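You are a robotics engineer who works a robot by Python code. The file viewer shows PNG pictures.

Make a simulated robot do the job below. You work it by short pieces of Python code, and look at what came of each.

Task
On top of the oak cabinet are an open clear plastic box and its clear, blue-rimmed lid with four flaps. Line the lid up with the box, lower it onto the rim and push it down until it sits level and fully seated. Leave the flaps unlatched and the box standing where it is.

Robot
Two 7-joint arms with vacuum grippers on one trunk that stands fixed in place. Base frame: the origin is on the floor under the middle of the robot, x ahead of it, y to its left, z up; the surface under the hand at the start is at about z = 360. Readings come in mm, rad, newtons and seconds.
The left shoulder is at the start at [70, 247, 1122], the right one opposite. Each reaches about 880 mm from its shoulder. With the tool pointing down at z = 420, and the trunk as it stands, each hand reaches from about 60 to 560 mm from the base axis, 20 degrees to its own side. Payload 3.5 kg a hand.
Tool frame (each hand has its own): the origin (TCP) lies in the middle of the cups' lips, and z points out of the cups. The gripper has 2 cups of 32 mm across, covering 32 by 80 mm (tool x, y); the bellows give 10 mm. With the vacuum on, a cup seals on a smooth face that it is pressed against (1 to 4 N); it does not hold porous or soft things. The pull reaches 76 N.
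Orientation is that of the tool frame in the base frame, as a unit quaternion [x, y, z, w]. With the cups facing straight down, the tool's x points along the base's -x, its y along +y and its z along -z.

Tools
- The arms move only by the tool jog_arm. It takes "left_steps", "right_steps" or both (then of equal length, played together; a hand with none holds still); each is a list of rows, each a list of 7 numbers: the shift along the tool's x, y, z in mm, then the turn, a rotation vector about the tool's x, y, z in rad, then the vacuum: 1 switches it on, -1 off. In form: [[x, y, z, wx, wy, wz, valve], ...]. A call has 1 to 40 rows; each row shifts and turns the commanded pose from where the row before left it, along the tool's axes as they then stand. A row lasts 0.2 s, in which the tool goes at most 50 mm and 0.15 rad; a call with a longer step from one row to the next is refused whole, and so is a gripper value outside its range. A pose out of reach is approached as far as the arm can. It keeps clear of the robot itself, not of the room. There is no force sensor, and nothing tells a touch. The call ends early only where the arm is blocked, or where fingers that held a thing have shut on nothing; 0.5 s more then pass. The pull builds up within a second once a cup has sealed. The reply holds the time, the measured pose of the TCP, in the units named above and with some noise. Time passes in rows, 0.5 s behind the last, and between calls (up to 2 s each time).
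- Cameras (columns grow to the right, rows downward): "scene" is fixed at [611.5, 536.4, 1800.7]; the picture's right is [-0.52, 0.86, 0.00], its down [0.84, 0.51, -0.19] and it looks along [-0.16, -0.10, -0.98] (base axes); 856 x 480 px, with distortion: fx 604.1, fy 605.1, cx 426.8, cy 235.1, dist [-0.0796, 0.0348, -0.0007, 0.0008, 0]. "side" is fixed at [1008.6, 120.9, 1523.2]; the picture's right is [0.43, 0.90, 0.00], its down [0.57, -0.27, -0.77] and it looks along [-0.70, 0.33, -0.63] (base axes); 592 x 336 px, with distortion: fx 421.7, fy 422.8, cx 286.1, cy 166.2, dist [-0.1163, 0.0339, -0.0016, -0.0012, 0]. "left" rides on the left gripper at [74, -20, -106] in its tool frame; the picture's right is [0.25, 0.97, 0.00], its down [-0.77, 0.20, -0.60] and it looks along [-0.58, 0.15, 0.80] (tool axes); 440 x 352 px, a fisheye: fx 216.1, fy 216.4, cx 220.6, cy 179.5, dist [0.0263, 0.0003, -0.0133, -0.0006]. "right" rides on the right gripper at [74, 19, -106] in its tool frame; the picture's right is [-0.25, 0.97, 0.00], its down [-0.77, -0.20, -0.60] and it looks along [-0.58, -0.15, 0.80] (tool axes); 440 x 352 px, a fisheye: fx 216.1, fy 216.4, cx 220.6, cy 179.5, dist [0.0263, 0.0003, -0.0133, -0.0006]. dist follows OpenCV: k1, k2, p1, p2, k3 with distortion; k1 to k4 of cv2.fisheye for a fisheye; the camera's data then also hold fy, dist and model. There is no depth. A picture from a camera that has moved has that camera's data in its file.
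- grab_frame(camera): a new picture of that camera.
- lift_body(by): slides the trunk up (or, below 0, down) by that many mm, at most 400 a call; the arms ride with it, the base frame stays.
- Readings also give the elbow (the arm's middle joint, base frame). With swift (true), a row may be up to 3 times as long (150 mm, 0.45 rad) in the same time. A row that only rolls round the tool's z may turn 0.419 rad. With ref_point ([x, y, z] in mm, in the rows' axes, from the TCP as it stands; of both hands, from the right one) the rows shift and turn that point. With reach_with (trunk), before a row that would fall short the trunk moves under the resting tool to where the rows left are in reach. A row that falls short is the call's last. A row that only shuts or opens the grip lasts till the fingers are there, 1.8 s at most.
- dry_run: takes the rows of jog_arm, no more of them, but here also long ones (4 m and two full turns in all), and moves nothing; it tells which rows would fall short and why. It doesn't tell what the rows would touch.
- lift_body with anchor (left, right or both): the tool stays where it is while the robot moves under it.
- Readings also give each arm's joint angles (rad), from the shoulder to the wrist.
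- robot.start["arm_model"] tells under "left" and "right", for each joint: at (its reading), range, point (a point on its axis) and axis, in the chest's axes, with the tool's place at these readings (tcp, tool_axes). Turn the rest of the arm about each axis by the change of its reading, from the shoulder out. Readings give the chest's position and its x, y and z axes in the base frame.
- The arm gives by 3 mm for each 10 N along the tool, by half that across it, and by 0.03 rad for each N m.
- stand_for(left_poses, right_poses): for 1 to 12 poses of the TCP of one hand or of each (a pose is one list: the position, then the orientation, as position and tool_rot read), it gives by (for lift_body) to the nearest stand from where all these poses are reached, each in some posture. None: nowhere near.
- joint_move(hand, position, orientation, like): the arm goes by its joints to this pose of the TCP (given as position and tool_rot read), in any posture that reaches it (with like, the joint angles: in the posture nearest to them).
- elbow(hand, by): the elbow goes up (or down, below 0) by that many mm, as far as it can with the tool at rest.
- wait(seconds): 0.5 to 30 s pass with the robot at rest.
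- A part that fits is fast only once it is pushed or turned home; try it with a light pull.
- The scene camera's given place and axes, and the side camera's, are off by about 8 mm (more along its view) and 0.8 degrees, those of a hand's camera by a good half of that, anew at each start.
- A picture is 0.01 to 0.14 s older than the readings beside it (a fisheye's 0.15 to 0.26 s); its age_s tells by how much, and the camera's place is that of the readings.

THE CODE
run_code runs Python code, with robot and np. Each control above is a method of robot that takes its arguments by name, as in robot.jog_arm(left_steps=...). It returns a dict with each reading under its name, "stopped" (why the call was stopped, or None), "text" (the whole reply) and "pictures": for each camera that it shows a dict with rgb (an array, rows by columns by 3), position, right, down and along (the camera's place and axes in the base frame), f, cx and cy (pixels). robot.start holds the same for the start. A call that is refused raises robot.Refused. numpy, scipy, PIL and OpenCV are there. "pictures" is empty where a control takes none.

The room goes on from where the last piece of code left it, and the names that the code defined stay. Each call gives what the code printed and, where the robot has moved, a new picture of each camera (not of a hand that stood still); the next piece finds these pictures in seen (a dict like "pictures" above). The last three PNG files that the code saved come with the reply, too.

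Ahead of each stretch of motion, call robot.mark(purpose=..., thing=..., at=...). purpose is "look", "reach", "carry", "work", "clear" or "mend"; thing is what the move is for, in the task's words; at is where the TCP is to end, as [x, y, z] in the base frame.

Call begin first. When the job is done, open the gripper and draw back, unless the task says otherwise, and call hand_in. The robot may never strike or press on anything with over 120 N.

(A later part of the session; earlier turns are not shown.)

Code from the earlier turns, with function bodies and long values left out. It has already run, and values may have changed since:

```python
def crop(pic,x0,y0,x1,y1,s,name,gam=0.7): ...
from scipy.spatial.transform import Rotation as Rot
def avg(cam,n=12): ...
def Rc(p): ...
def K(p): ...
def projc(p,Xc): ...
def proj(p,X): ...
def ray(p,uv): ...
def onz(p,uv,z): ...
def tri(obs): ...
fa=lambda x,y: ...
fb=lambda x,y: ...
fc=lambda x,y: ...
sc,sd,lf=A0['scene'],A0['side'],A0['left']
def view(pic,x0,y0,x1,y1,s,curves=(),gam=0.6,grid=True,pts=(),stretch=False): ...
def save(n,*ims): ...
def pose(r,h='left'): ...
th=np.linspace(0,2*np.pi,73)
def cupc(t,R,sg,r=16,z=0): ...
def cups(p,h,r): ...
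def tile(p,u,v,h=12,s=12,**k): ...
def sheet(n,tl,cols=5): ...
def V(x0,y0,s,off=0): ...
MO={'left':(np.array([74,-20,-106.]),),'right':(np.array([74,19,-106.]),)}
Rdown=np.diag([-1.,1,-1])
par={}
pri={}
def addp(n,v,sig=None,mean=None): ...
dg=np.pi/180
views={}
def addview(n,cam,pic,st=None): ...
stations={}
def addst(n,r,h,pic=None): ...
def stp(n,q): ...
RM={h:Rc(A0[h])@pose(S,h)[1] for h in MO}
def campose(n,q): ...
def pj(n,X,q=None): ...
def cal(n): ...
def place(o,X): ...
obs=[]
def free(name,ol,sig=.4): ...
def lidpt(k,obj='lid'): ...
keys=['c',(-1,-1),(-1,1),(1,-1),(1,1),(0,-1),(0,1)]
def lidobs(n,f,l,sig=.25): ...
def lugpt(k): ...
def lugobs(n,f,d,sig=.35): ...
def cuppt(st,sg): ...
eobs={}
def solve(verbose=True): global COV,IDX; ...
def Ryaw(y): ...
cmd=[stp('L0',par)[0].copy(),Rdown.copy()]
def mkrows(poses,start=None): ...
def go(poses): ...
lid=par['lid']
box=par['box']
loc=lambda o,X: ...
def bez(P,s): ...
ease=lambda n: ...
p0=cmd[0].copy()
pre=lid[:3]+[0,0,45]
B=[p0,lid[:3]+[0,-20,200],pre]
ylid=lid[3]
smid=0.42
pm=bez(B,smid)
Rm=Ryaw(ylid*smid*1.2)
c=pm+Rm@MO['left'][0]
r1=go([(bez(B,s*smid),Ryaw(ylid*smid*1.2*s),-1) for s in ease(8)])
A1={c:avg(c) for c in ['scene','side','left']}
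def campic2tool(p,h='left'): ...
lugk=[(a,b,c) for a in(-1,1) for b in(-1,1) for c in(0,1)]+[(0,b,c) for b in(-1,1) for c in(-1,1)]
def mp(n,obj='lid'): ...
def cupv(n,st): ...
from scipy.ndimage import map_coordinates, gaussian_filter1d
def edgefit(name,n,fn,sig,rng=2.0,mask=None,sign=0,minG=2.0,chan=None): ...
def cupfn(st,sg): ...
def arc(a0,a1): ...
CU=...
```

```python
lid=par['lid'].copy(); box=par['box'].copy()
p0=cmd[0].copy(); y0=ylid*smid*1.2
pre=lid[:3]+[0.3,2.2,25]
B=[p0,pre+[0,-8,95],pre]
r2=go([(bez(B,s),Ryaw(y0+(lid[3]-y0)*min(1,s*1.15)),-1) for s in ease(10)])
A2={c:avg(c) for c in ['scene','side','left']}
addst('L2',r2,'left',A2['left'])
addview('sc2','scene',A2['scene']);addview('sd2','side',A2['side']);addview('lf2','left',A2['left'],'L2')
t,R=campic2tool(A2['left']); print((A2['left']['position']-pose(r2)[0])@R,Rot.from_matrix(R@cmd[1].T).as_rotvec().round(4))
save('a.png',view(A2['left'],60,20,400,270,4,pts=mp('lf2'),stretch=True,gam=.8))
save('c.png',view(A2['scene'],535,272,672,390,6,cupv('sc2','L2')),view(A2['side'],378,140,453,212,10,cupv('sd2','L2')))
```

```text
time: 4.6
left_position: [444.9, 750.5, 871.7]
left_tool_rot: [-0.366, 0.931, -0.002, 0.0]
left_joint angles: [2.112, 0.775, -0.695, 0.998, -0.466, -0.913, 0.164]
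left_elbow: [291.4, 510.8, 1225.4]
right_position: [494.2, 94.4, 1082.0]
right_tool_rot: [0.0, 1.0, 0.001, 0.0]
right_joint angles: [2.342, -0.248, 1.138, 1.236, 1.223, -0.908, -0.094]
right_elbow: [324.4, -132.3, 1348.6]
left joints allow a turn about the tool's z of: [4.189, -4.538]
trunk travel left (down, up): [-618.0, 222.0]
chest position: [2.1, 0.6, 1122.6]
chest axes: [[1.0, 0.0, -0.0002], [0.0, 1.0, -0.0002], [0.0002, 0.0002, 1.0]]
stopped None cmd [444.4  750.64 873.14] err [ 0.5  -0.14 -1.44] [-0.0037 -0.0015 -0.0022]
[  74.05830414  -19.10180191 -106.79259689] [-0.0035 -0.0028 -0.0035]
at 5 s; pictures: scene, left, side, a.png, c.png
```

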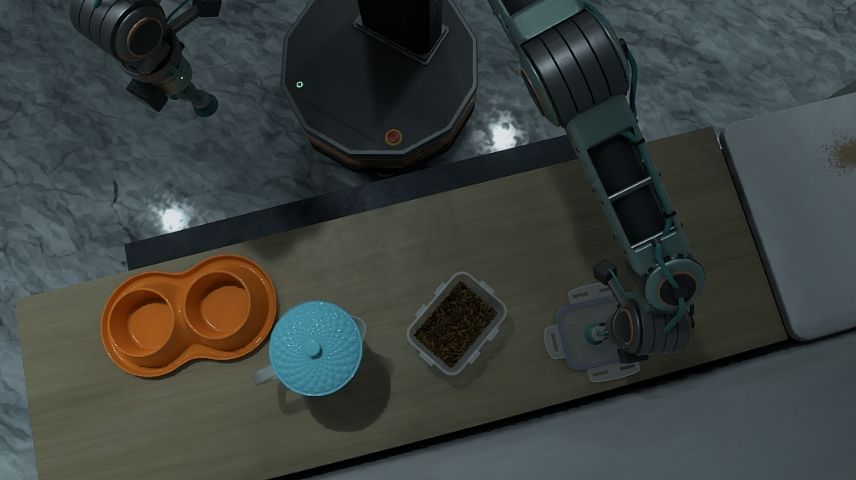

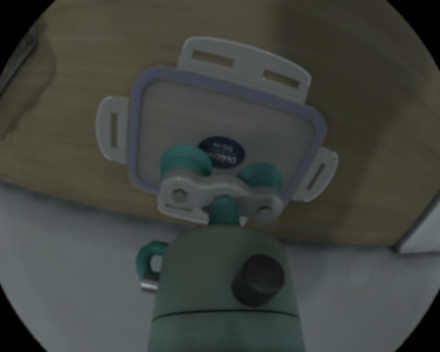

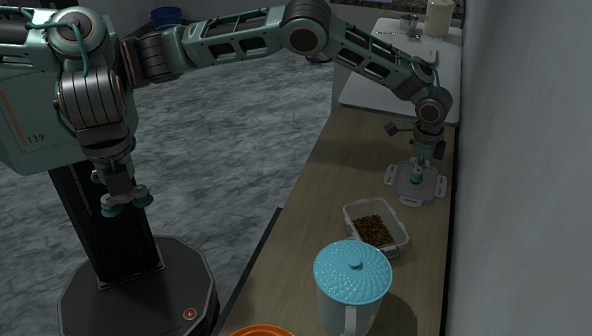

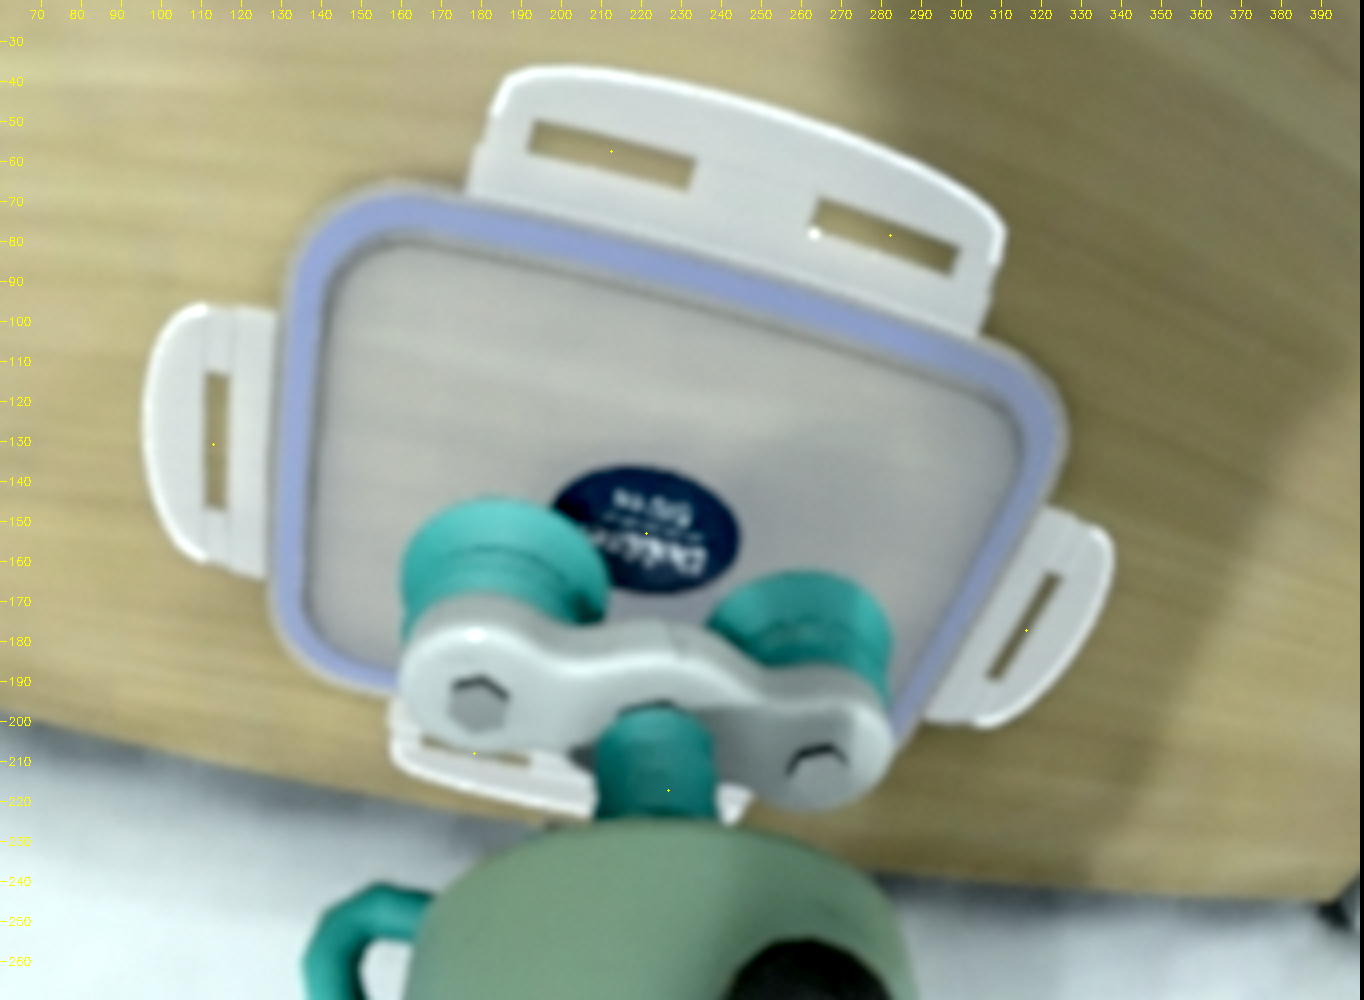

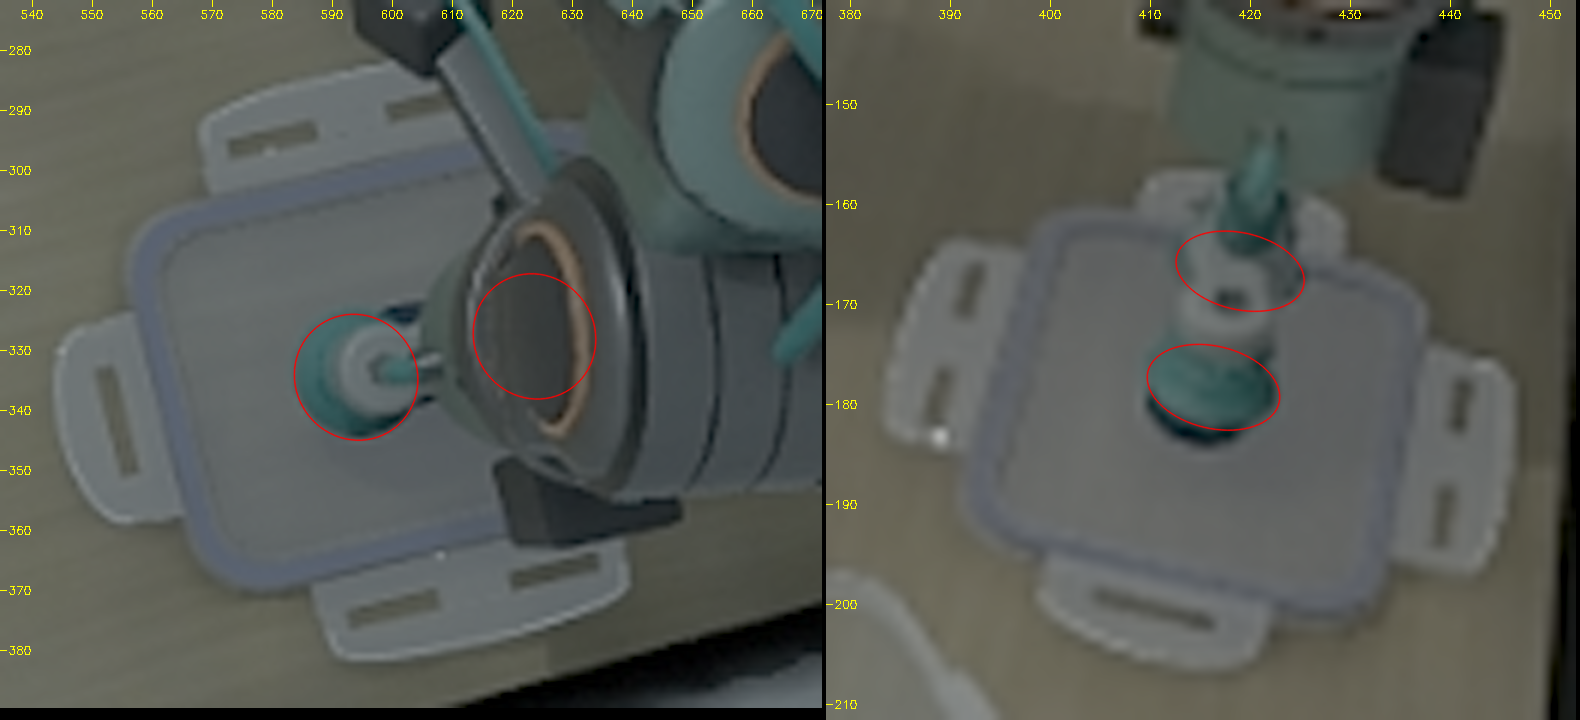

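```python
lidobs('lf2',V(60,20,4),[None,(611,154),(889,236),None,None,(215,443),(1025,629)],.4)
addp('label',[18,14.5],[3,3])
def labfn(obj): return lambda q:placeo(q,obj,np.c_[q['label'][1]*np.cos(th),q['label'][0]*np.sin(th),0*th][::2])
def placeo(q,obj,X):
    o=q[obj]; X=np.atleast_2d(X)
    if len(o)>4: X=X@Rot.from_rotvec([o[4],o[5],0]).as_matrix().T
    return place(o,X)
for it in range(2):
    for n in ['sc0','sd0','lf1']: edgefit('lab'+n,n,labfn('lid'),.5,1.5,sign=1)
    edgefit('lablf2','lf2',labfn('lid'),.5,2.5,arc(225,100),sign=1)
    edgefit('cupsc2','sc2',cupfn('L2',-1),.6,1.2,arc(70,270))
    solve(it==1)
t,R=stp('L2',par); print(t,loc(par['lid'],t),Rot.from_matrix(R@Ryaw(par['lid'][3]).T).as_rotvec())
```

```text
cost 50.88575053988464 620
scene [-7.4169 -3.8912 -7.0535 -0.0039  0.0025 -0.007 ] +- [1.4888 1.54   1.1584 0.0019 0.0018 0.0013]
side [  3.7915  -3.4127 -13.9599  -0.002    0.0015  -0.0051] +- [1.5113 1.8989 1.2826 0.0023 0.0017 0.0016]
left [-1.9555 -0.5323 -5.8219  0.0041 -0.0082  0.0046] +- [0.2443 0.4165 0.5415 0.0021 0.0016 0.0016]
right [-1.0042 -1.2999 10.9178  0.0053  0.0051 -0.0021] +- [0.3463 0.4431 0.6066 0.0028 0.0027 0.0024]
stL0 [ 0.2879 -0.1247 -0.7897 -0.0003 -0.0006  0.0007] +- [0.4182 0.4161 0.4546 0.001  0.0011 0.0011]
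stR0 [-0.4886 -0.0507  0.2336 -0.0001 -0.0002 -0.0001] +- [0.579  0.5497 0.5514 0.0012 0.0012 0.0012]
lid [444.3795 748.8976 847.4272   0.7513] +- [0.5255 0.5513 0.8253 0.002 ]
slot [62.7142 22.1672 80.8582  0.6234] +- [0.155  0.1222 0.2206 0.2581]
box [554.4913 541.6745 899.592    1.3957] +- [0.4654 0.4107 0.8349 0.002 ]
lug [55.8001 11.4616 32.8241 73.6623 12.9303 -5.    ] +- [0.1449 0.1812 0.182  0.209  0.18   0.01  ]
cab [ 896.5253 -102.7432  840.7016] +- [2.285  3.3279 4.5405]
mat1 [ 780.9063 -259.9828  351.3839] +- [2.7631 4.3708 7.1529]
mat2 [-74.8637 597.0625 360.7683] +- [3.7162 1.7993 6.125 ]
led [ 173.1993 -152.0991  258.4697] +- [ 6.3961  8.4792 20.7174]
estop [172.7713 152.9671 257.121 ] +- [3.0298 1.7183 6.1849]
knob [ 686.8354  393.5905 1007.2883] +- [0.8078 0.7761 1.4107]
stL1 [0.2875 0.2714 0.0402 0.0004 0.0009 0.0003] +- [0.3849 0.3871 0.4235 0.001  0.0011 0.001 ]
cup [16.3168 -0.4769] +- [0.0815 0.4921]
stL2 [-0.1429 -0.0354  0.2931  0.     -0.0003 -0.0001] +- [0.4874 0.481  0.5159 0.0012 0.0012 0.0011]
label [17.5102 13.2298] +- [0.1303 0.1023]
[444.31907243 750.78713367 872.35221113] [[ 1.24562542  1.42217195 24.92505428]] [-0.0036866  -0.00172571 -0.00225784]
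at 5 s; pictures: none, as the robot has not moved
```

```python
lid=par['lid'].copy(); box=par['box'].copy()
p0=cmd[0].copy(); tgt=p0+(lid[:3]+[0,0,-3.5]-t)
Rg=Rot.from_rotvec([.0036,.002,.0025]).as_matrix()@Ryaw(lid[3])
e=ease(5)
r3=go([(p0+(tgt-p0)*[min(1,2*s),min(1,2*s),s],Rg,1 if i>=3 else -1) for i,s in enumerate(e)]+[(tgt,Rg,1)]*2)
A3={c:avg(c) for c in ['scene','side','left']}
addst('L3',r3,'left',A3['left'])
addview('sc3','scene',A3['scene']);addview('sd3','side',A3['side']);addview('lf3','left',A3['left'],'L3')
t,R=campic2tool(A3['left']); print((A3['left']['position']-pose(r3)[0])@R,Rot.from_matrix(R@cmd[1].T).as_rotvec().round(4))
save('a.png',view(A3['left'],60,20,400,270,4,cupv('lf3','L3'),pts=mp('lf3'),stretch=True,gam=.8))
```

```text
time: 6.1
left_position: [447.0, 746.2, 849.3]
left_tool_rot: [-0.371, 0.929, 0.004, 0.0]
left_joint angles: [2.046, 0.78, -0.653, 0.988, -0.449, -0.876, 0.173]
left_elbow: [296.4, 512.0, 1209.4]
right_position: [491.6, 92.9, 1083.7]
right_tool_rot: [0.0, 1.0, 0.001, 0.0]
right_joint angles: [2.342, -0.248, 1.138, 1.236, 1.223, -0.908, -0.093]
right_elbow: [323.3, -134.2, 1349.4]
left joints allow a turn about the tool's z of: [4.189, -4.538]
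trunk travel left (down, up): [-618.0, 222.0]
chest position: [-0.7, 0.1, 1122.4]
chest axes: [[1.0, -0.0001, 0.0006], [0.0001, 1.0, 0.0014], [-0.0006, -0.0014, 1.0]]
stopped None cmd [444.46 748.75 844.71] err [ 2.54 -2.55  4.59] [0.0038 0.0009 0.0061]
[  73.81391795  -18.15932089 -105.12204612] [0.0023 0.0018 0.0029]
at 6 s; pictures: scene, left, side, a.png
```

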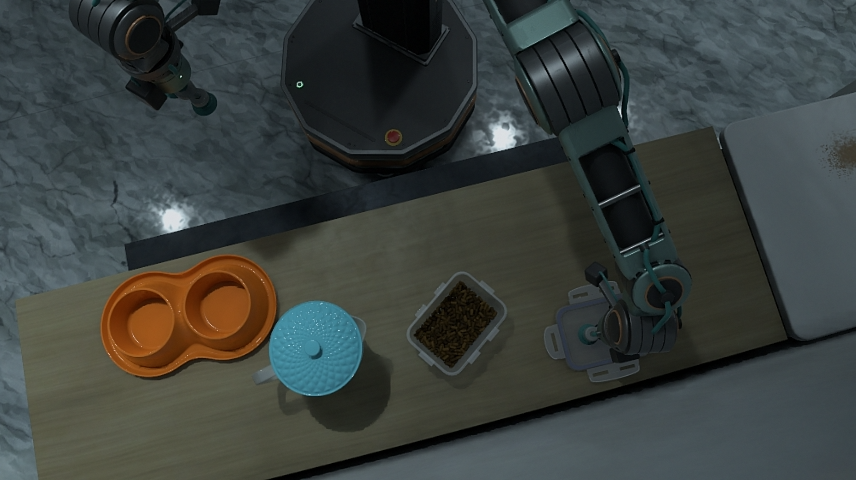

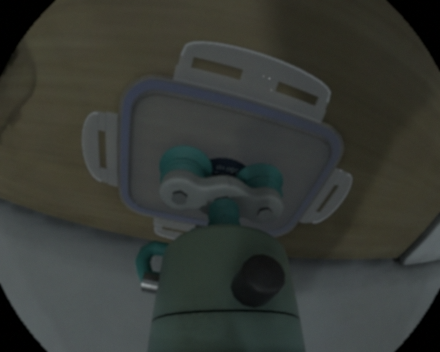

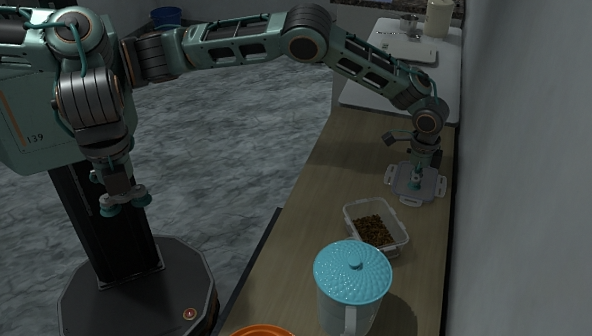

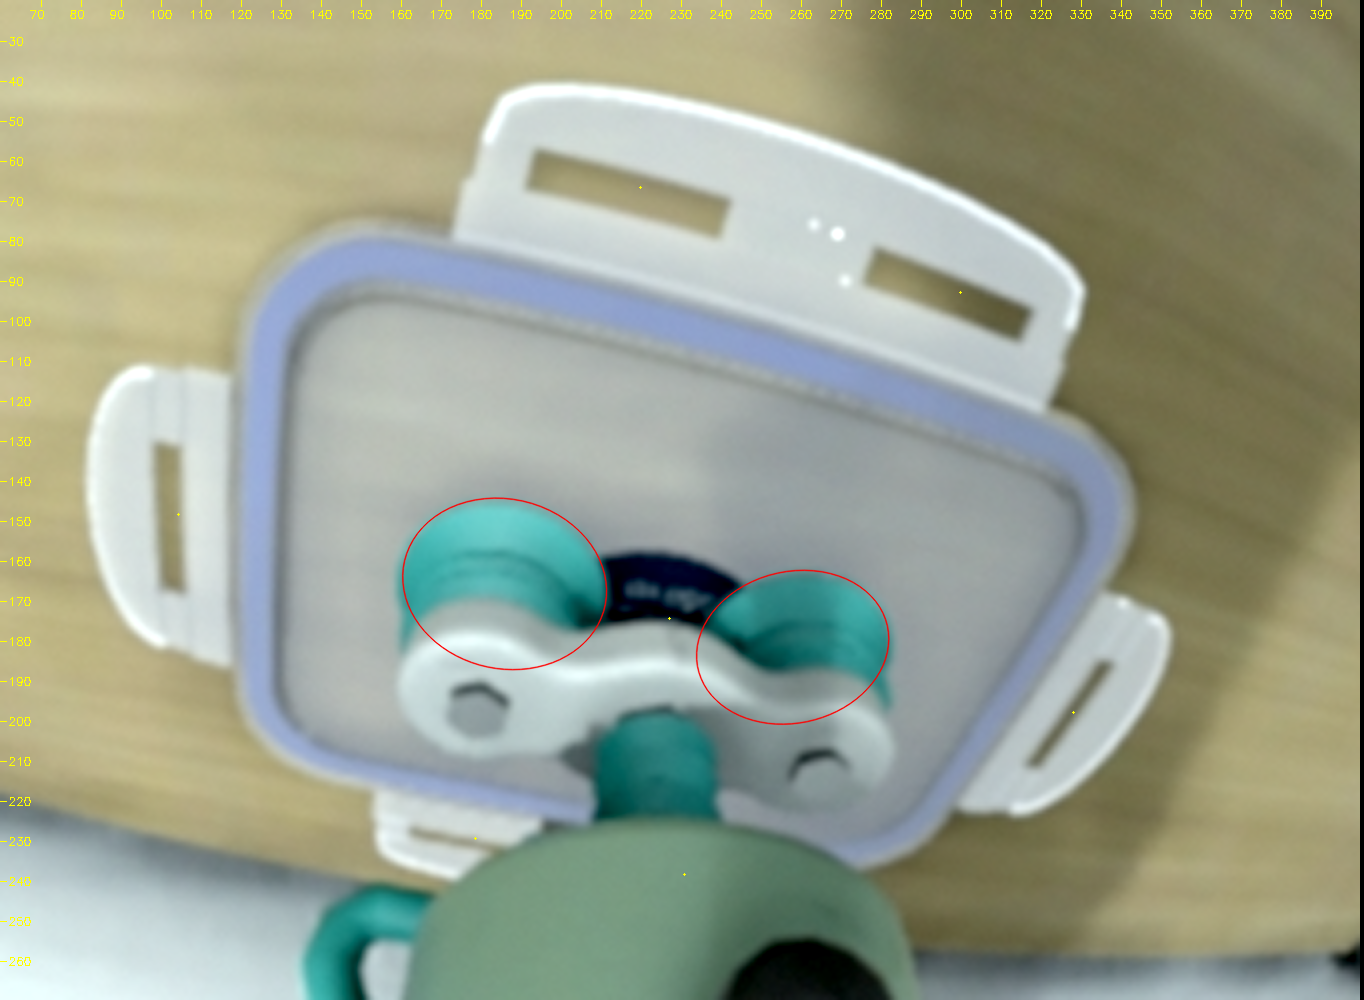

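```python
robot.mark(purpose='carry',thing='clear, blue-rimmed lid',at=[554.5,541.7,904.0])
p0=cmd[0].copy(); p1=np.array([456.,728.,925.])
B=[p0,p0+[0,0,50],p1]
corr=Rot.from_rotvec([.002,.001,0]).as_matrix()
y1=lid[3]+4*dg
r4=go([(bez(B,s),corr@Ryaw(lid[3]+.0025+(y1-lid[3])*s*s),1) for s in ease(6)])
A4={c:avg(c) for c in ['scene','side','left']}
addst('L4',r4,'left',A4['left'])
addview('sc4','scene',A4['scene']);addview('sd4','side',A4['side']);addview('lf4','left',A4['left'],'L4')
t,R=campic2tool(A4['left']); print((A4['left']['position']-pose(r4)[0])@R,Rot.from_matrix(R@cmd[1].T).as_rotvec().round(4))
save('a.png',view(A4['left'],60,20,400,270,4,cupv('lf4','L4'),stretch=True,gam=.8))
```

```text
time: 7.7
left_position: [454.9, 726.5, 925.5]
left_tool_rot: [-0.398, 0.917, 0.003, 0.001]
left_joint angles: [2.253, 0.675, -0.752, 1.114, -0.421, -0.942, 0.227]
left_elbow: [291.3, 487.9, 1270.4]
right_position: [492.6, 94.5, 1082.2]
right_tool_rot: [0.0, 1.0, 0.001, 0.0]
right_joint angles: [2.342, -0.248, 1.136, 1.236, 1.223, -0.909, -0.094]
right_elbow: [321.5, -130.8, 1349.4]
left joints allow a turn about the tool's z of: [4.014, -4.189]
trunk travel left (down, up): [-618.0, 222.0]
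chest position: [0.6, -0.6, 1121.6]
chest axes: [[1.0, 0.0, 0.0], [0.0, 1.0, 0.0002], [0.0, -0.0002, 1.0]]
stopped None cmd [456. 728. 925.] err [-1.1 -1.5  0.5] [ 0.0043 -0.0004 -0.0046]
[  73.52673455  -19.51840929 -105.30413575] [ 0.0042 -0.0007 -0.0042]
at 8 s; pictures: scene, left, side, a.png
```

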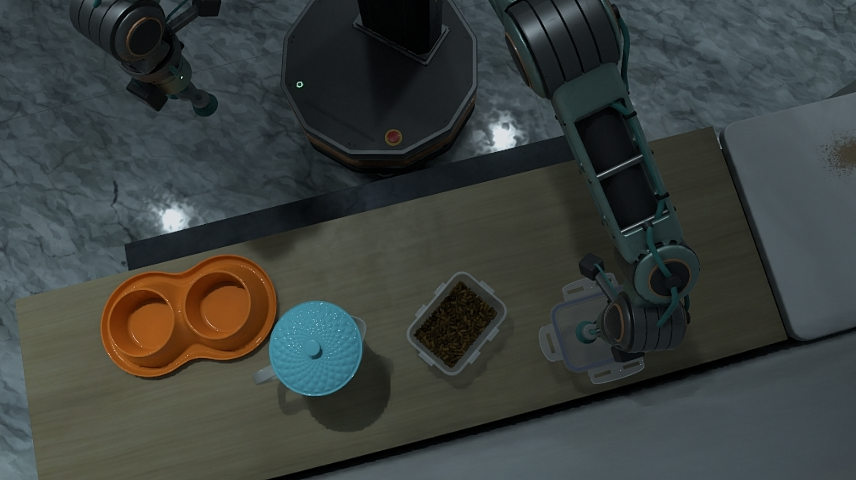

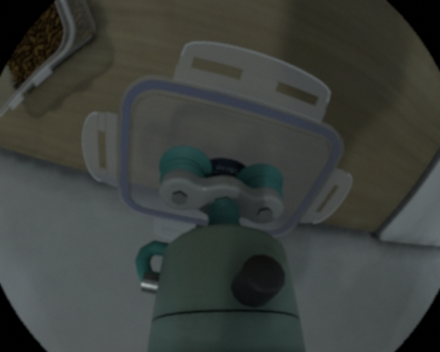

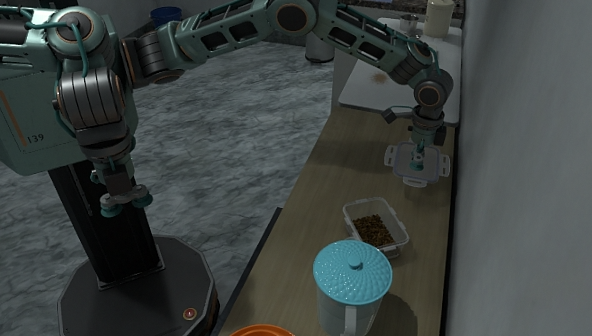

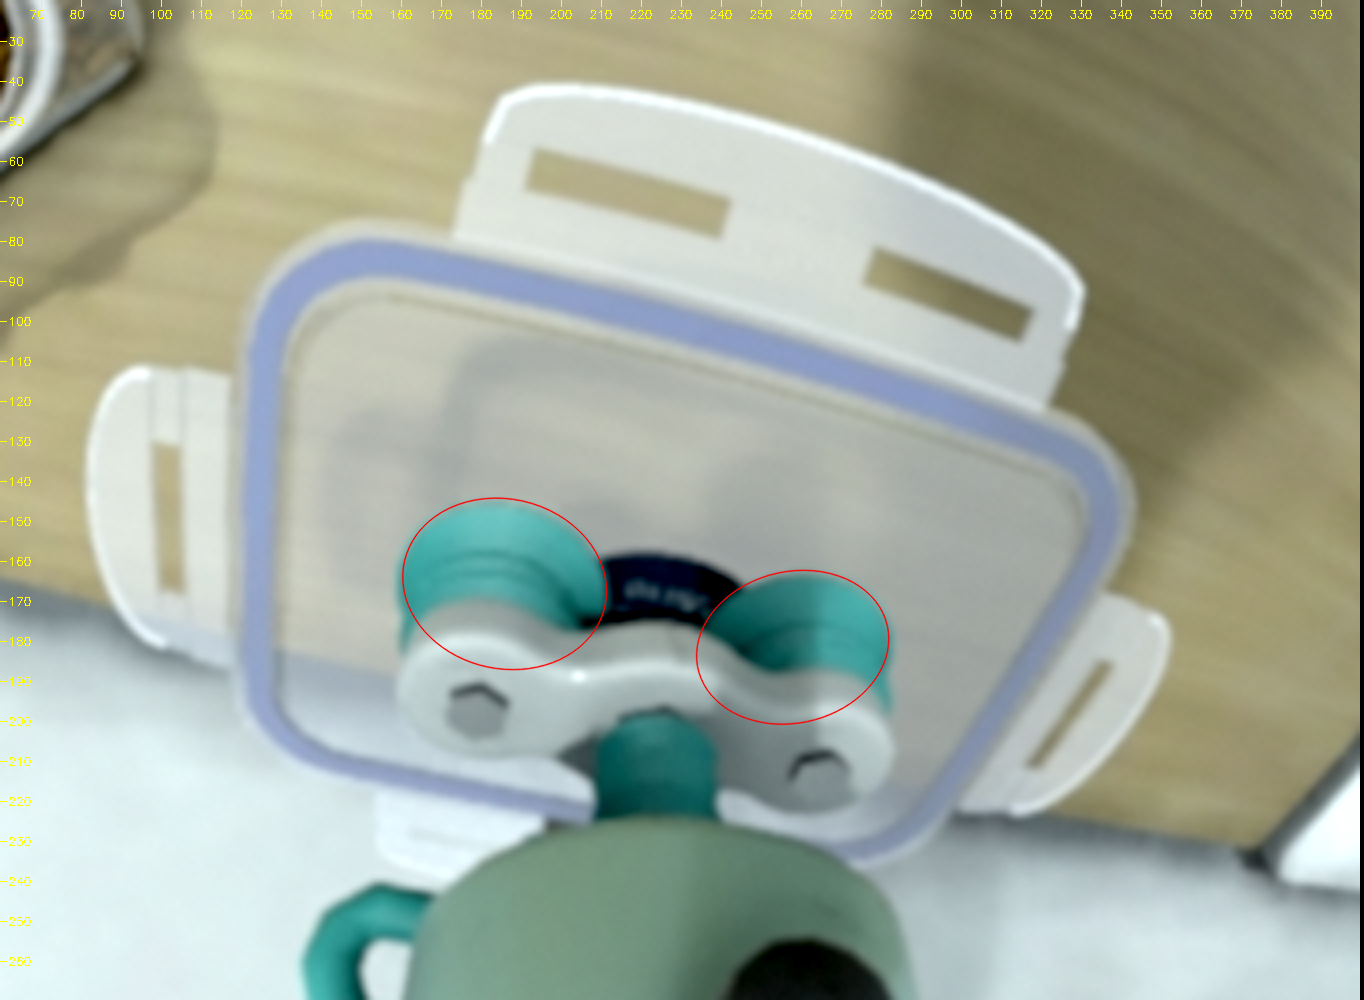

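```python
for n in stations: pri['st'+n]=(np.zeros(6),np.array([.8,.8,.8,.0018,.0018,.0018]))
addp('inh',[0,1.5,0.5,0,0,0],[5,5,1.5,.03,.006,.006],mean=[0,0,.5,0,0,0])
def held(st):
    def f(q,X):
        t,R=stp(st,q); return t+placeo(q,'inh',X)@(R@Rdown).T
    return f
def fixed(obj): return lambda q,X:placeo(q,obj,X)
def slotc(q,k):
    a,b=k; s=q['slot']; return np.array([0,b*s[2],s[3]]) if a==0 else np.array([a*s[0],b*s[1],s[3]])
def sample(n,X):
    uv=pj(n,X.reshape(-1,3)); im=views[n]['pic']['rgbf']
    return np.stack([map_coordinates(im[...,c],[uv[:,1],uv[:,0]],order=3,mode='nearest') for c in range(3)],-1).reshape(X.shape)
def measslot(n,F,k):
    c=slotc(par,k); lo=np.array([1.,0,0]) if k[0]==0 else np.array([0,1.,0]); sh=np.array([0,1.,0]) if k[0]==0 else np.array([1.,0,0])
    hl=14.3 if k[0]==0 else 12; out=[]
    for it in range(2):
      out=[]
      for u,v,h,w,rg in[(sh,lo,2.6,hl-4,2.6),(lo,sh,hl,.8,3.5)]:
        s=np.arange(-h-6,h+6.01,.05); X=c+s[:,None,None]*u+np.linspace(-w,w,9)[None,:,None]*v
        pr=sample(n,F(par,X.reshape(-1,3)).reshape(X.shape))[...,2]; pr=np.median(pr,1)
        g=gaussian_filter1d(pr,6,order=1)
        a=s[np.argmin(np.where(abs(s+h)<rg,g,9))]; b=s[np.argmax(np.where(abs(s-h)<rg,g,-9))]
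        c=c+u*(a+b)/2; out.append(round(b-a,2))
    return c,out
def slotobs(n,F,ks,sig=.2):
    for k in ks:
        c,sz=measslot(n,F,k); print(n,k,(c-slotc(par,k)).round(2)[:2],sz)
        obs[:]=[o for o in obs if not(o[0]==n and o[4]=='lid'+str(k))]
        obs.append((n,lambda q,k=k:F(q,slotc(q,k)),pj(n,F(par,c))[0],sig,'lid'+str(k)))
for k,u in zip([(-1,-1),(-1,1),(0,-1),(0,1)],[(628,192),(950,292),(168,518),(1071,715)]):
    obs.append(('lf4',lambda q,k=k:held('L4')(q,slotc(q,k)),V(60,20,4)(*u),.4,'lid'+str(k)))
    obs.append(('lf3',lambda q,k=k:fixed('lid')(q,slotc(q,k)),V(60,20,4)(*u),.4,'lid'+str(k)))
solve(False)
K4=[(-1,-1),(-1,1),(0,-1),(0,1)]
slotobs('sc0',fixed('lid'),keys[1:],.12); slotobs('lf1',fixed('lid'),K4); slotobs('lf2',fixed('lid'),K4); slotobs('lf3',fixed('lid'),K4); slotobs('lf4',held('L4'),K4)
solve(False)
slotobs('sc4',held('L4'),[(0,-1),(1,-1),(-1,-1),(1,1)],.15); slotobs('sd4',held('L4'),[(0,-1),(1,-1),(-1,-1),(1,1),(-1,1)],.25)
solve()
for n,f,uv,s,nm in obs:
    e=pj(n,f(par))[0]-uv
    if np.abs(e).max()>s: print(n,nm,e.round(2))
sp=lambda n,F:[pj(n,F(par,slotc(par,k)))[0] for k in keys[1:]]+[pj(n,lugpt(k)(par))[0] for k in lugk]
save('a.png',view(A4['scene'],530,265,660,390,6,pts=sp('sc4',held('L4')),stretch=True),view(A4['side'],378,130,458,195,10,pts=sp('sd4',held('L4')),stretch=True))
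save('b.png',view(A4['left'],0,0,110,125,8,pts=sp('lf4',held('L4')),stretch=True))
```

```text
sc0 (-1, -1) [0.   0.08] [np.float64(5.5), np.float64(24.7)]
sc0 (-1, 1) [-0.1 -0.2] [np.float64(5.2), np.float64(24.5)]
sc0 (1, -1) [-0.02 -0.05] [np.float64(4.7), np.float64(24.55)]
sc0 (1, 1) [ 0.05 -0.1 ] [np.float64(5.0), np.float64(24.7)]
sc0 (0, -1) [-0.27  0.2 ] [np.float64(5.65), np.float64(28.7)]
sc0 (0, 1) [ 0.1 -0.2] [np.float64(4.95), np.float64(28.7)]
lf1 (-1, -1) [-0.2   0.05] [np.float64(4.95), np.float64(24.25)]
lf1 (-1, 1) [0.1  0.13] [np.float64(5.0), np.float64(23.85)]
lf1 (0, -1) [0.23 0.05] [np.float64(5.0), np.float64(27.9)]
lf1 (0, 1) [ 0.1  -0.05] [np.float64(5.3), np.float64(27.6)]
lf2 (-1, -1) [0. 0.] [np.float64(5.4), np.float64(24.8)]
lf2 (-1, 1) [-0.05 -0.2 ] [np.float64(5.15), np.float64(24.4)]
lf2 (0, -1) [-0.05  0.2 ] [np.float64(5.05), np.float64(28.1)]
lf2 (0, 1) [ 0.   -0.45] [np.float64(3.75), np.float64(27.85)]
lf3 (-1, -1) [0.28 0.05] [np.float64(5.4), np.float64(24.9)]
lf3 (-1, 1) [0.25 0.08] [np.float64(5.2), np.float64(24.6)]
lf3 (0, -1) [0.45 0.03] [np.float64(4.85), np.float64(27.8)]
lf3 (0, 1) [ 0.45 -0.12] [np.float64(3.5), np.float64(27.85)]
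lf4 (-1, -1) [0.25 0.15] [np.float64(5.45), np.float64(25.0)]
lf4 (-1, 1) [0.3  0.23] [np.float64(5.25), np.float64(24.6)]
lf4 (0, -1) [ 0.5  -0.22] [np.float64(5.15), np.float64(27.85)]
lf4 (0, 1) [ 0.43 -0.4 ] [np.float64(3.7), np.float64(27.85)]
sc4 (0, -1) [ 0.2  -0.32] [np.float64(5.45), np.float64(28.9)]
sc4 (1, -1) [ 0.03 -0.25] [np.float64(5.25), np.float64(25.0)]
sc4 (-1, -1) [-0.02 -0.62] [np.float64(5.65), np.float64(25.0)]
sc4 (1, 1) [-0.17 -0.25] [np.float64(4.95), np.float64(24.4)]
sd4 (0, -1) [-0.07  0.5 ] [np.float64(5.95), np.float64(28.95)]
sd4 (1, -1) [-0.02 -0.32] [np.float64(4.3), np.float64(22.95)]
sd4 (-1, -1) [ 0.43 -0.7 ] [np.float64(4.95), np.float64(23.15)]
sd4 (1, 1) [ 0.1  -0.82] [np.float64(5.6), np.float64(23.5)]
sd4 (-1, 1) [ 0.03 -0.47] [np.float64(4.5), np.float64(24.8)]
cost 53.92814772945805 672
scene [-7.3954 -3.6233 -7.0102 -0.0041  0.0026 -0.0078] +- [1.4897 1.5474 1.2787 0.0019 0.0017 0.0014]
side [  3.3571  -2.7483 -13.8711  -0.0029   0.0008  -0.0057] +- [1.552  1.8656 1.4395 0.0022 0.0017 0.0016]
left [-1.8507 -0.5138 -5.8497  0.0043 -0.0074  0.0036] +- [0.2254 0.4154 0.4928 0.0021 0.0015 0.0016]
right [-0.9699 -1.2337 10.8569  0.0052  0.0054 -0.0021] +- [0.3643 0.4499 0.5968 0.003  0.0029 0.0024]
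stL0 [ 0.4385  0.0132 -0.87   -0.0003 -0.0009  0.0013] +- [0.5007 0.4683 0.5155 0.0012 0.0015 0.0014]
stR0 [-0.6226 -0.0048  0.151  -0.0002 -0.0005 -0.0003] +- [0.7133 0.6951 0.6733 0.0017 0.0018 0.0017]
lid [444.8227 748.7193 848.0453   0.7503] +- [0.4993 0.4786 0.766  0.0017]
slot [62.6442 22.0292 80.765   0.5207] +- [0.1069 0.0617 0.1481 0.1946]
box [554.6696 541.6085 899.8415   1.3949] +- [0.4712 0.4061 0.8151 0.0021]
lug [55.7768 11.4569 32.8117 73.6338 12.9258 -5.    ] +- [0.148  0.1812 0.1828 0.2132 0.1802 0.01  ]
cab [ 896.0484 -102.6578  841.3456] +- [2.3305 3.3771 4.5189]
mat1 [ 780.3121 -259.6322  352.7737] +- [2.8058 4.3556 7.1364]
mat2 [-73.6184 597.1944 363.02  ] +- [3.5929 1.7051 5.8078]
led [ 172.6902 -152.3308  257.9325] +- [ 6.518   8.6536 20.9434]
estop [173.2091 153.537  259.2879] +- [2.9867 1.6987 5.8593]
knob [ 686.8532  393.4754 1007.2174] +- [0.8627 0.8158 1.4371]
stL1 [0.6221 0.2805 0.1094 0.0002 0.0012 0.0006] +- [0.4335 0.4084 0.46   0.0013 0.0015 0.0013]
cup [16.3144 -0.5571] +- [0.0812 0.4715]
stL2 [ 0.2028 -0.1859  0.9012 -0.0001 -0.0002 -0.0003] +- [0.4647 0.4319 0.498  0.0016 0.0016 0.0013]
label [17.5464 13.2229] +- [0.1243 0.1003]
stL3 [-1.0904  0.2227 -0.4521  0.0002  0.0002 -0.001 ] +- [0.4789 0.4326 0.5061 0.0016 0.0016 0.0013]
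stL4 [ 0.2085 -0.2161 -0.0198 -0.0002 -0.0003  0.001 ] +- [0.434  0.4122 0.5179 0.0017 0.0018 0.0015]
inh [ 0.6027  1.3209 -0.2273 -0.0081 -0.0072  0.0021] +- [0.2074 0.1295 0.5937 0.0019 0.0022 0.0036]
lf0 mat1 [-1.04  0.07]
lf0 lidc [0.01 0.32]
lf0 lid(-1, -1) [ 0.4  -0.27]
sc0 lug(-1, -1, 0) [0.32 0.  ]
sc0 lug(0, 1, 1) [ 0.04 -0.29]
lf0 lug(0, 1, -1) [0.62 1.24]
sc0 lid(0, -1) [0.01 0.14]
at 8 s; pictures: a.png, b.png
```

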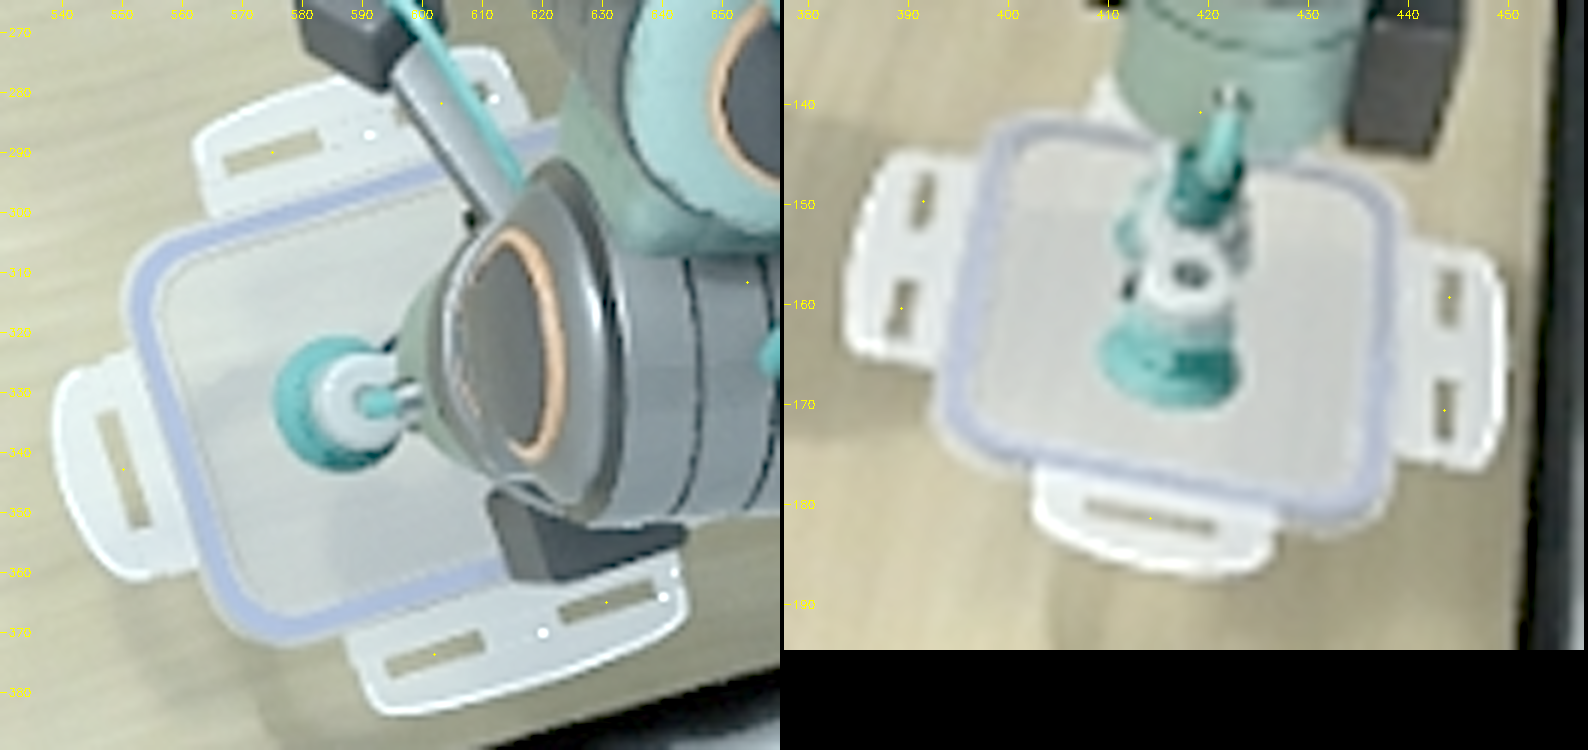

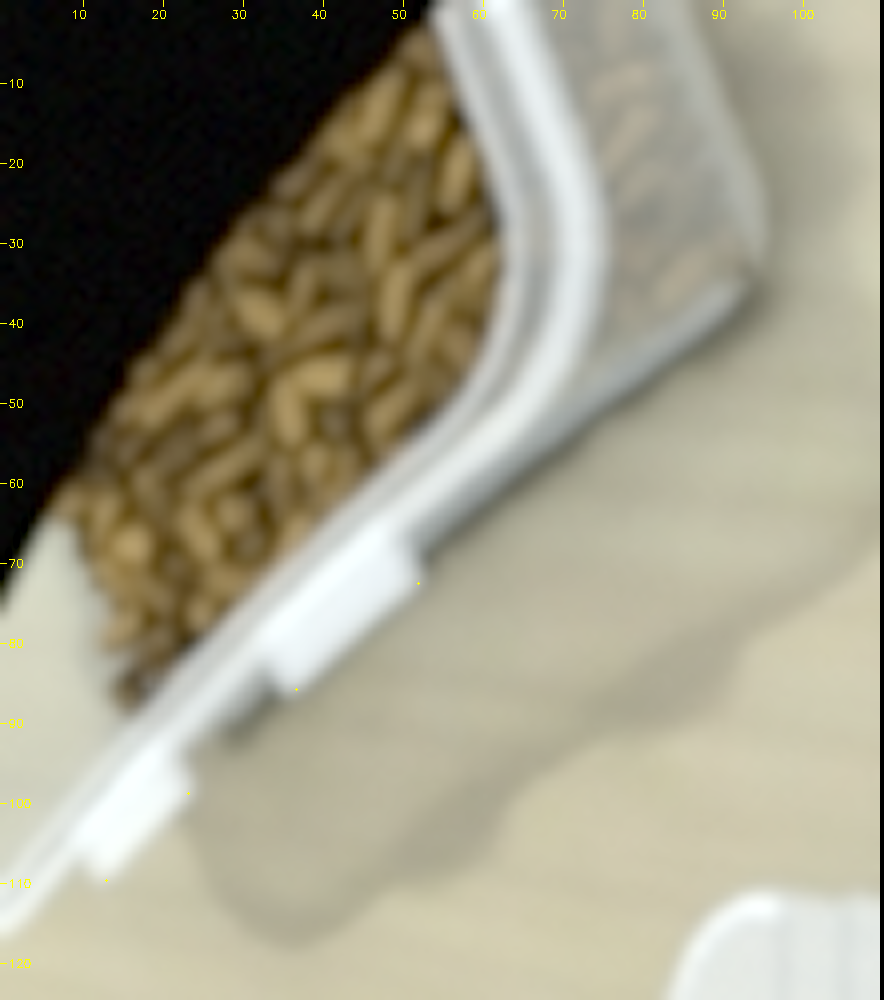

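```python
def rrect(a,b,r,z,n=(10,14,7)):
    P=[]
    for i,(sx,sy) in enumerate([(1,1),(-1,1),(-1,-1),(1,-1)]):
        an=np.linspace(0,np.pi/2,n[2])+i*np.pi/2
        C=np.c_[sx*(a-r)+r*np.cos(an),sy*(b-r)+r*np.sin(an)]; P.append(C)
        e=C[-1]*([-1,1] if i%2==0 else [1,-1]); P.append(np.linspace(C[-1],e,n[i%2]+2)[1:-1])
    P=np.vstack(P); return np.c_[P,z+0*P[:,0]]
addp('rin',[46,64,12,2],[5,5,5,6]); addp('rout',[50.5,68.3,16,-2],[5,5,5,2])
rin=lambda q:place(q['box'],rrect(*q['rin'])); rout=lambda q:place(q['box'],rrect(*q['rout']))
def nolug():
    X=rrect(*par['rout']); return ~(((abs(X[:,1])>8)&(abs(X[:,1])<36))|(abs(X[:,0])<16.5))
def inb(x0,y0,x1,y1): return lambda uv,nr:(uv[:,0]>x0)&(uv[:,0]<x1)&(uv[:,1]>y0)&(uv[:,1]<y1)
AND=lambda *m:(lambda uv,nr:np.all([k(uv,nr) for k in m],0))
lugobs('lf4',V(0,0,8),{(1,1,1):(422,580),(1,1,0):(293,694),(1,-1,0):(193,793),(1,-1,1):(103,881)},.8)
for it in range(3):
    rg=3 if it==0 else 1.5
    edgefit('rinsc','sc0',rin,.3,1.5,sign=-1); edgefit('routsc','sc0',rout,.3,1.5,lambda uv,nr:nolug(),sign=-1)
    edgefit('rinlf4','lf4',rin,.5,rg+1,AND(inb(18,4,80,86),arc(-40,70)),sign=1)
    edgefit('rinlf1','lf1',rin,.5,rg,inb(122,84,153,114),sign=1)
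    edgefit('rinlf0','lf0',rin,.5,rg,inb(208,120,250,150),sign=1)
    edgefit('rinsc','sc0',rin,.3,1.5,sign=1)
    sdv=solve(False)
for k in ['box','rin','rout','lug','inh']: print(k,par[k].round(4),sdv[k].round(4))
cv=lambda n:[pj(n,rin(par)),(pj(n,rout(par)),(0,0,255))]
save('a.png',view(sc,400,265,515,382,7,cv('sc0'),stretch=True),view(sd,336,190,416,265,10,cv('sd0'),stretch=True))
save('b.png',view(A4['left'],0,0,110,125,6,cv('lf4'),stretch=True),view(A1['left'],68,68,172,178,7,cv('lf1'),stretch=True))
```

```text
box [554.6901 541.4968 899.8901   1.3961] [0.4551 0.394  0.763  0.0018]
rin [46.6094 64.5596 16.5976  2.9745] [0.0994 0.1239 0.3564 0.4075]
rout [50.6876 68.6031 19.1214 -3.3923] [0.1562 0.1909 0.4835 1.3762]
lug [55.8027 11.4169 32.8464 73.5903 12.9307 -5.    ] [0.143  0.1761 0.1793 0.214  0.1845 0.01  ]
inh [ 0.534   1.2777 -0.1189 -0.0082 -0.0073  0.0025] [0.204  0.1255 0.5897 0.0019 0.0022 0.0036]
at 8 s; pictures: a.png, b.png
```

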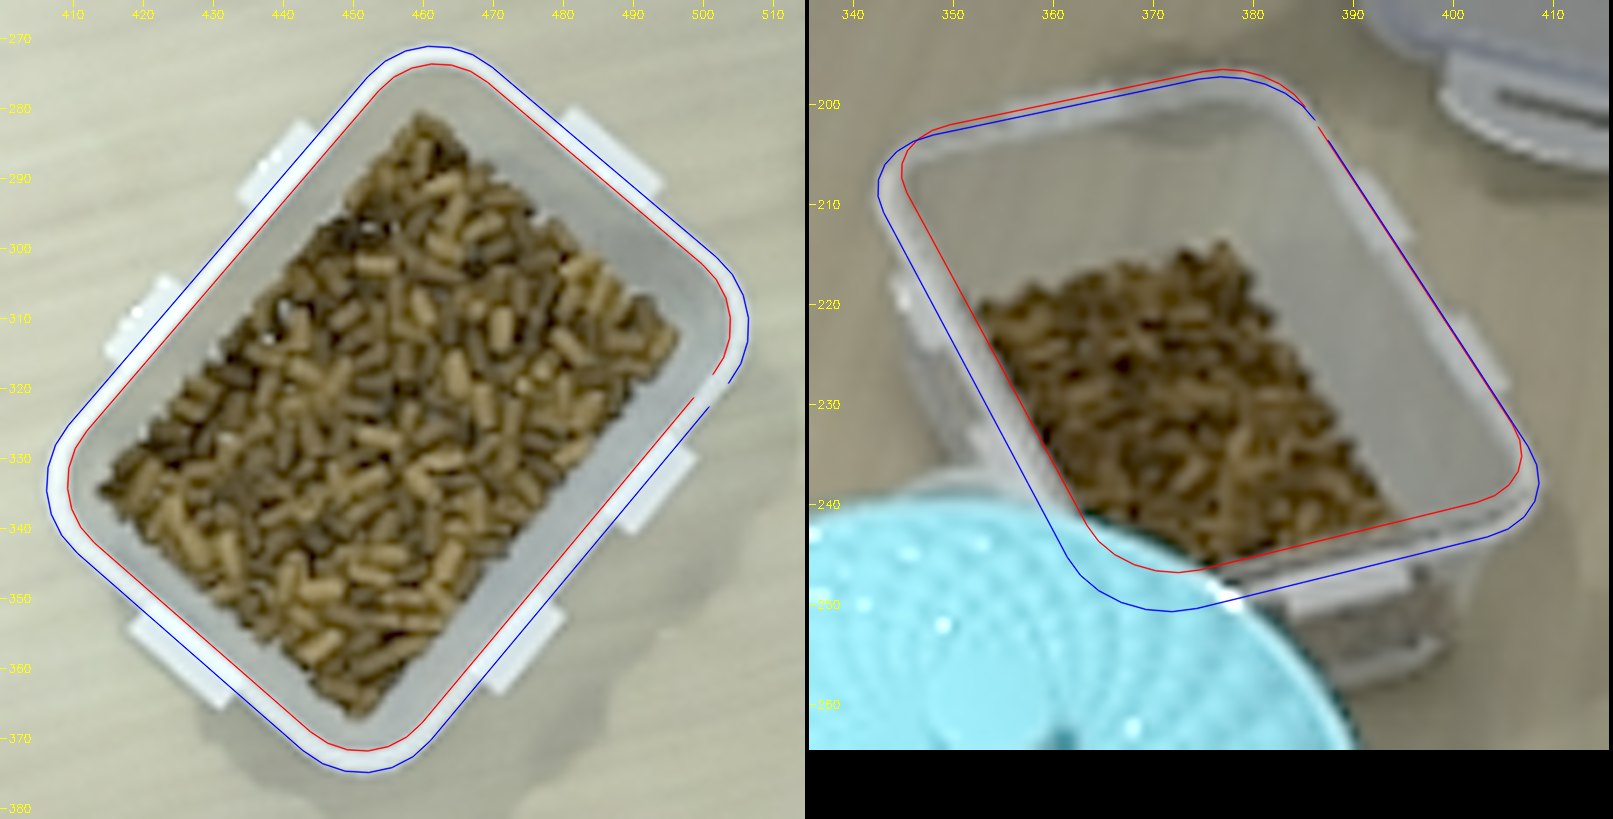

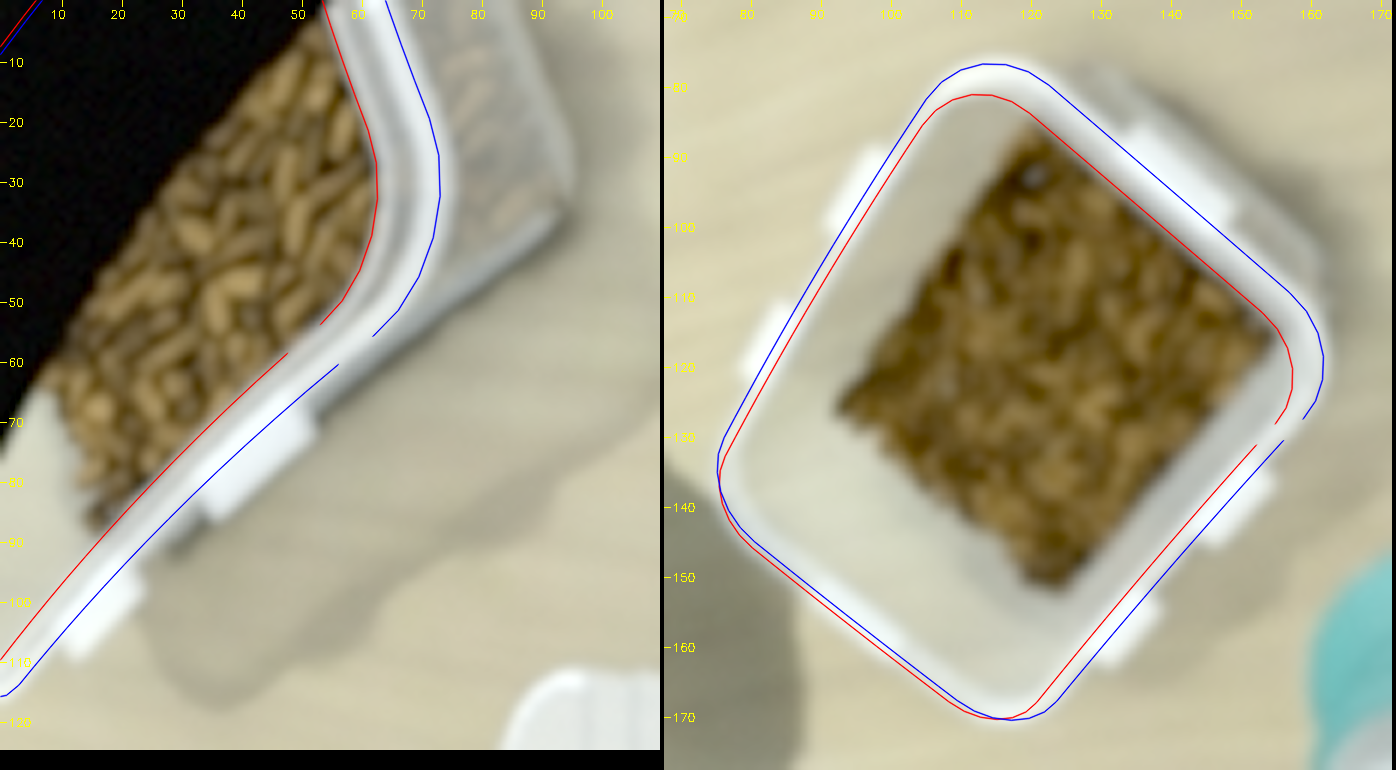

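```python
def toolfor(z):
    b=par['box']; h=par['inh']
    Ri=Rot.from_euler('z',h[3]).as_matrix()@Rot.from_rotvec([h[4],h[5],0]).as_matrix()
    Ru=Rot.from_euler('z',b[3]).as_matrix()@Ri.T
    return np.array([b[0],b[1],z])-Ru@h[:3],Ru@Rdown
def slerp(R0,R1,s): return Rot.from_rotvec(Rot.from_matrix(R1@R0.T).as_rotvec()*s).as_matrix()@R0
p0,R0=cmd[0].copy(),cmd[1].copy(); p1,R1=toolfor(922)
B=[p0,p0+[15,-26,35],p1+[-6,10,45],p1]
r5=go([(bez(B,s),slerp(R0,R1,min(1,s*1.1)),1) for s in ease(12)]+[(p1,R1,1)])
def snap(i,r):
    A={c:avg(c) for c in ['scene','side','left']}
    addst(f'L{i}',r,'left',A['left']); pri[f'stL{i}']=(np.zeros(6),np.array([.8,.8,.8,.0018,.0018,.0018]))
    addview(f'sc{i}','scene',A['scene']);addview(f'sd{i}','side',A['side']);addview(f'lf{i}','left',A['left'],f'L{i}')
    return A
A5=snap(5,r5)
save('a.png',view(A5['left'],60,20,400,270,4,cv('lf5'),pts=sp('lf5',held('L5')),stretch=True,gam=.8))
save('b.png',view(A5['scene'],385,255,525,400,6,cv('sc5'),pts=sp('sc5',held('L5')),stretch=True),view(A5['side'],325,175,425,270,8,cv('sd5'),pts=sp('sd5',held('L5')),stretch=True))
```

```text
time: 10.3
left_position: [557.2, 539.6, 921.7]
left_tool_rot: [-0.645, 0.764, 0.004, -0.003]
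left_joint angles: [2.278, 0.374, -0.435, 1.393, -0.147, -0.833, 0.953]
left_elbow: [338.5, 386.8, 1314.0]
right_position: [492.6, 94.6, 1082.2]
right_tool_rot: [0.0, 1.0, 0.001, 0.0]
right_joint angles: [2.342, -0.248, 1.138, 1.236, 1.223, -0.908, -0.093]
right_elbow: [322.9, -131.0, 1347.8]
left joints allow a turn about the tool's z of: [4.712, -2.967]
trunk travel left (down, up): [-618.0, 222.0]
chest position: [0.6, -0.5, 1121.9]
chest axes: [[1.0, 0.0, 0.0], [0.0, 1.0, 0.0], [0.0, 0.0, 1.0]]
stopped None cmd [555.86 540.76 922.11] err [ 1.34 -1.16 -0.41] [-0.0015  0.003  -0.002 ]
at 10 s; pictures: scene, left, side, a.png, b.png
```

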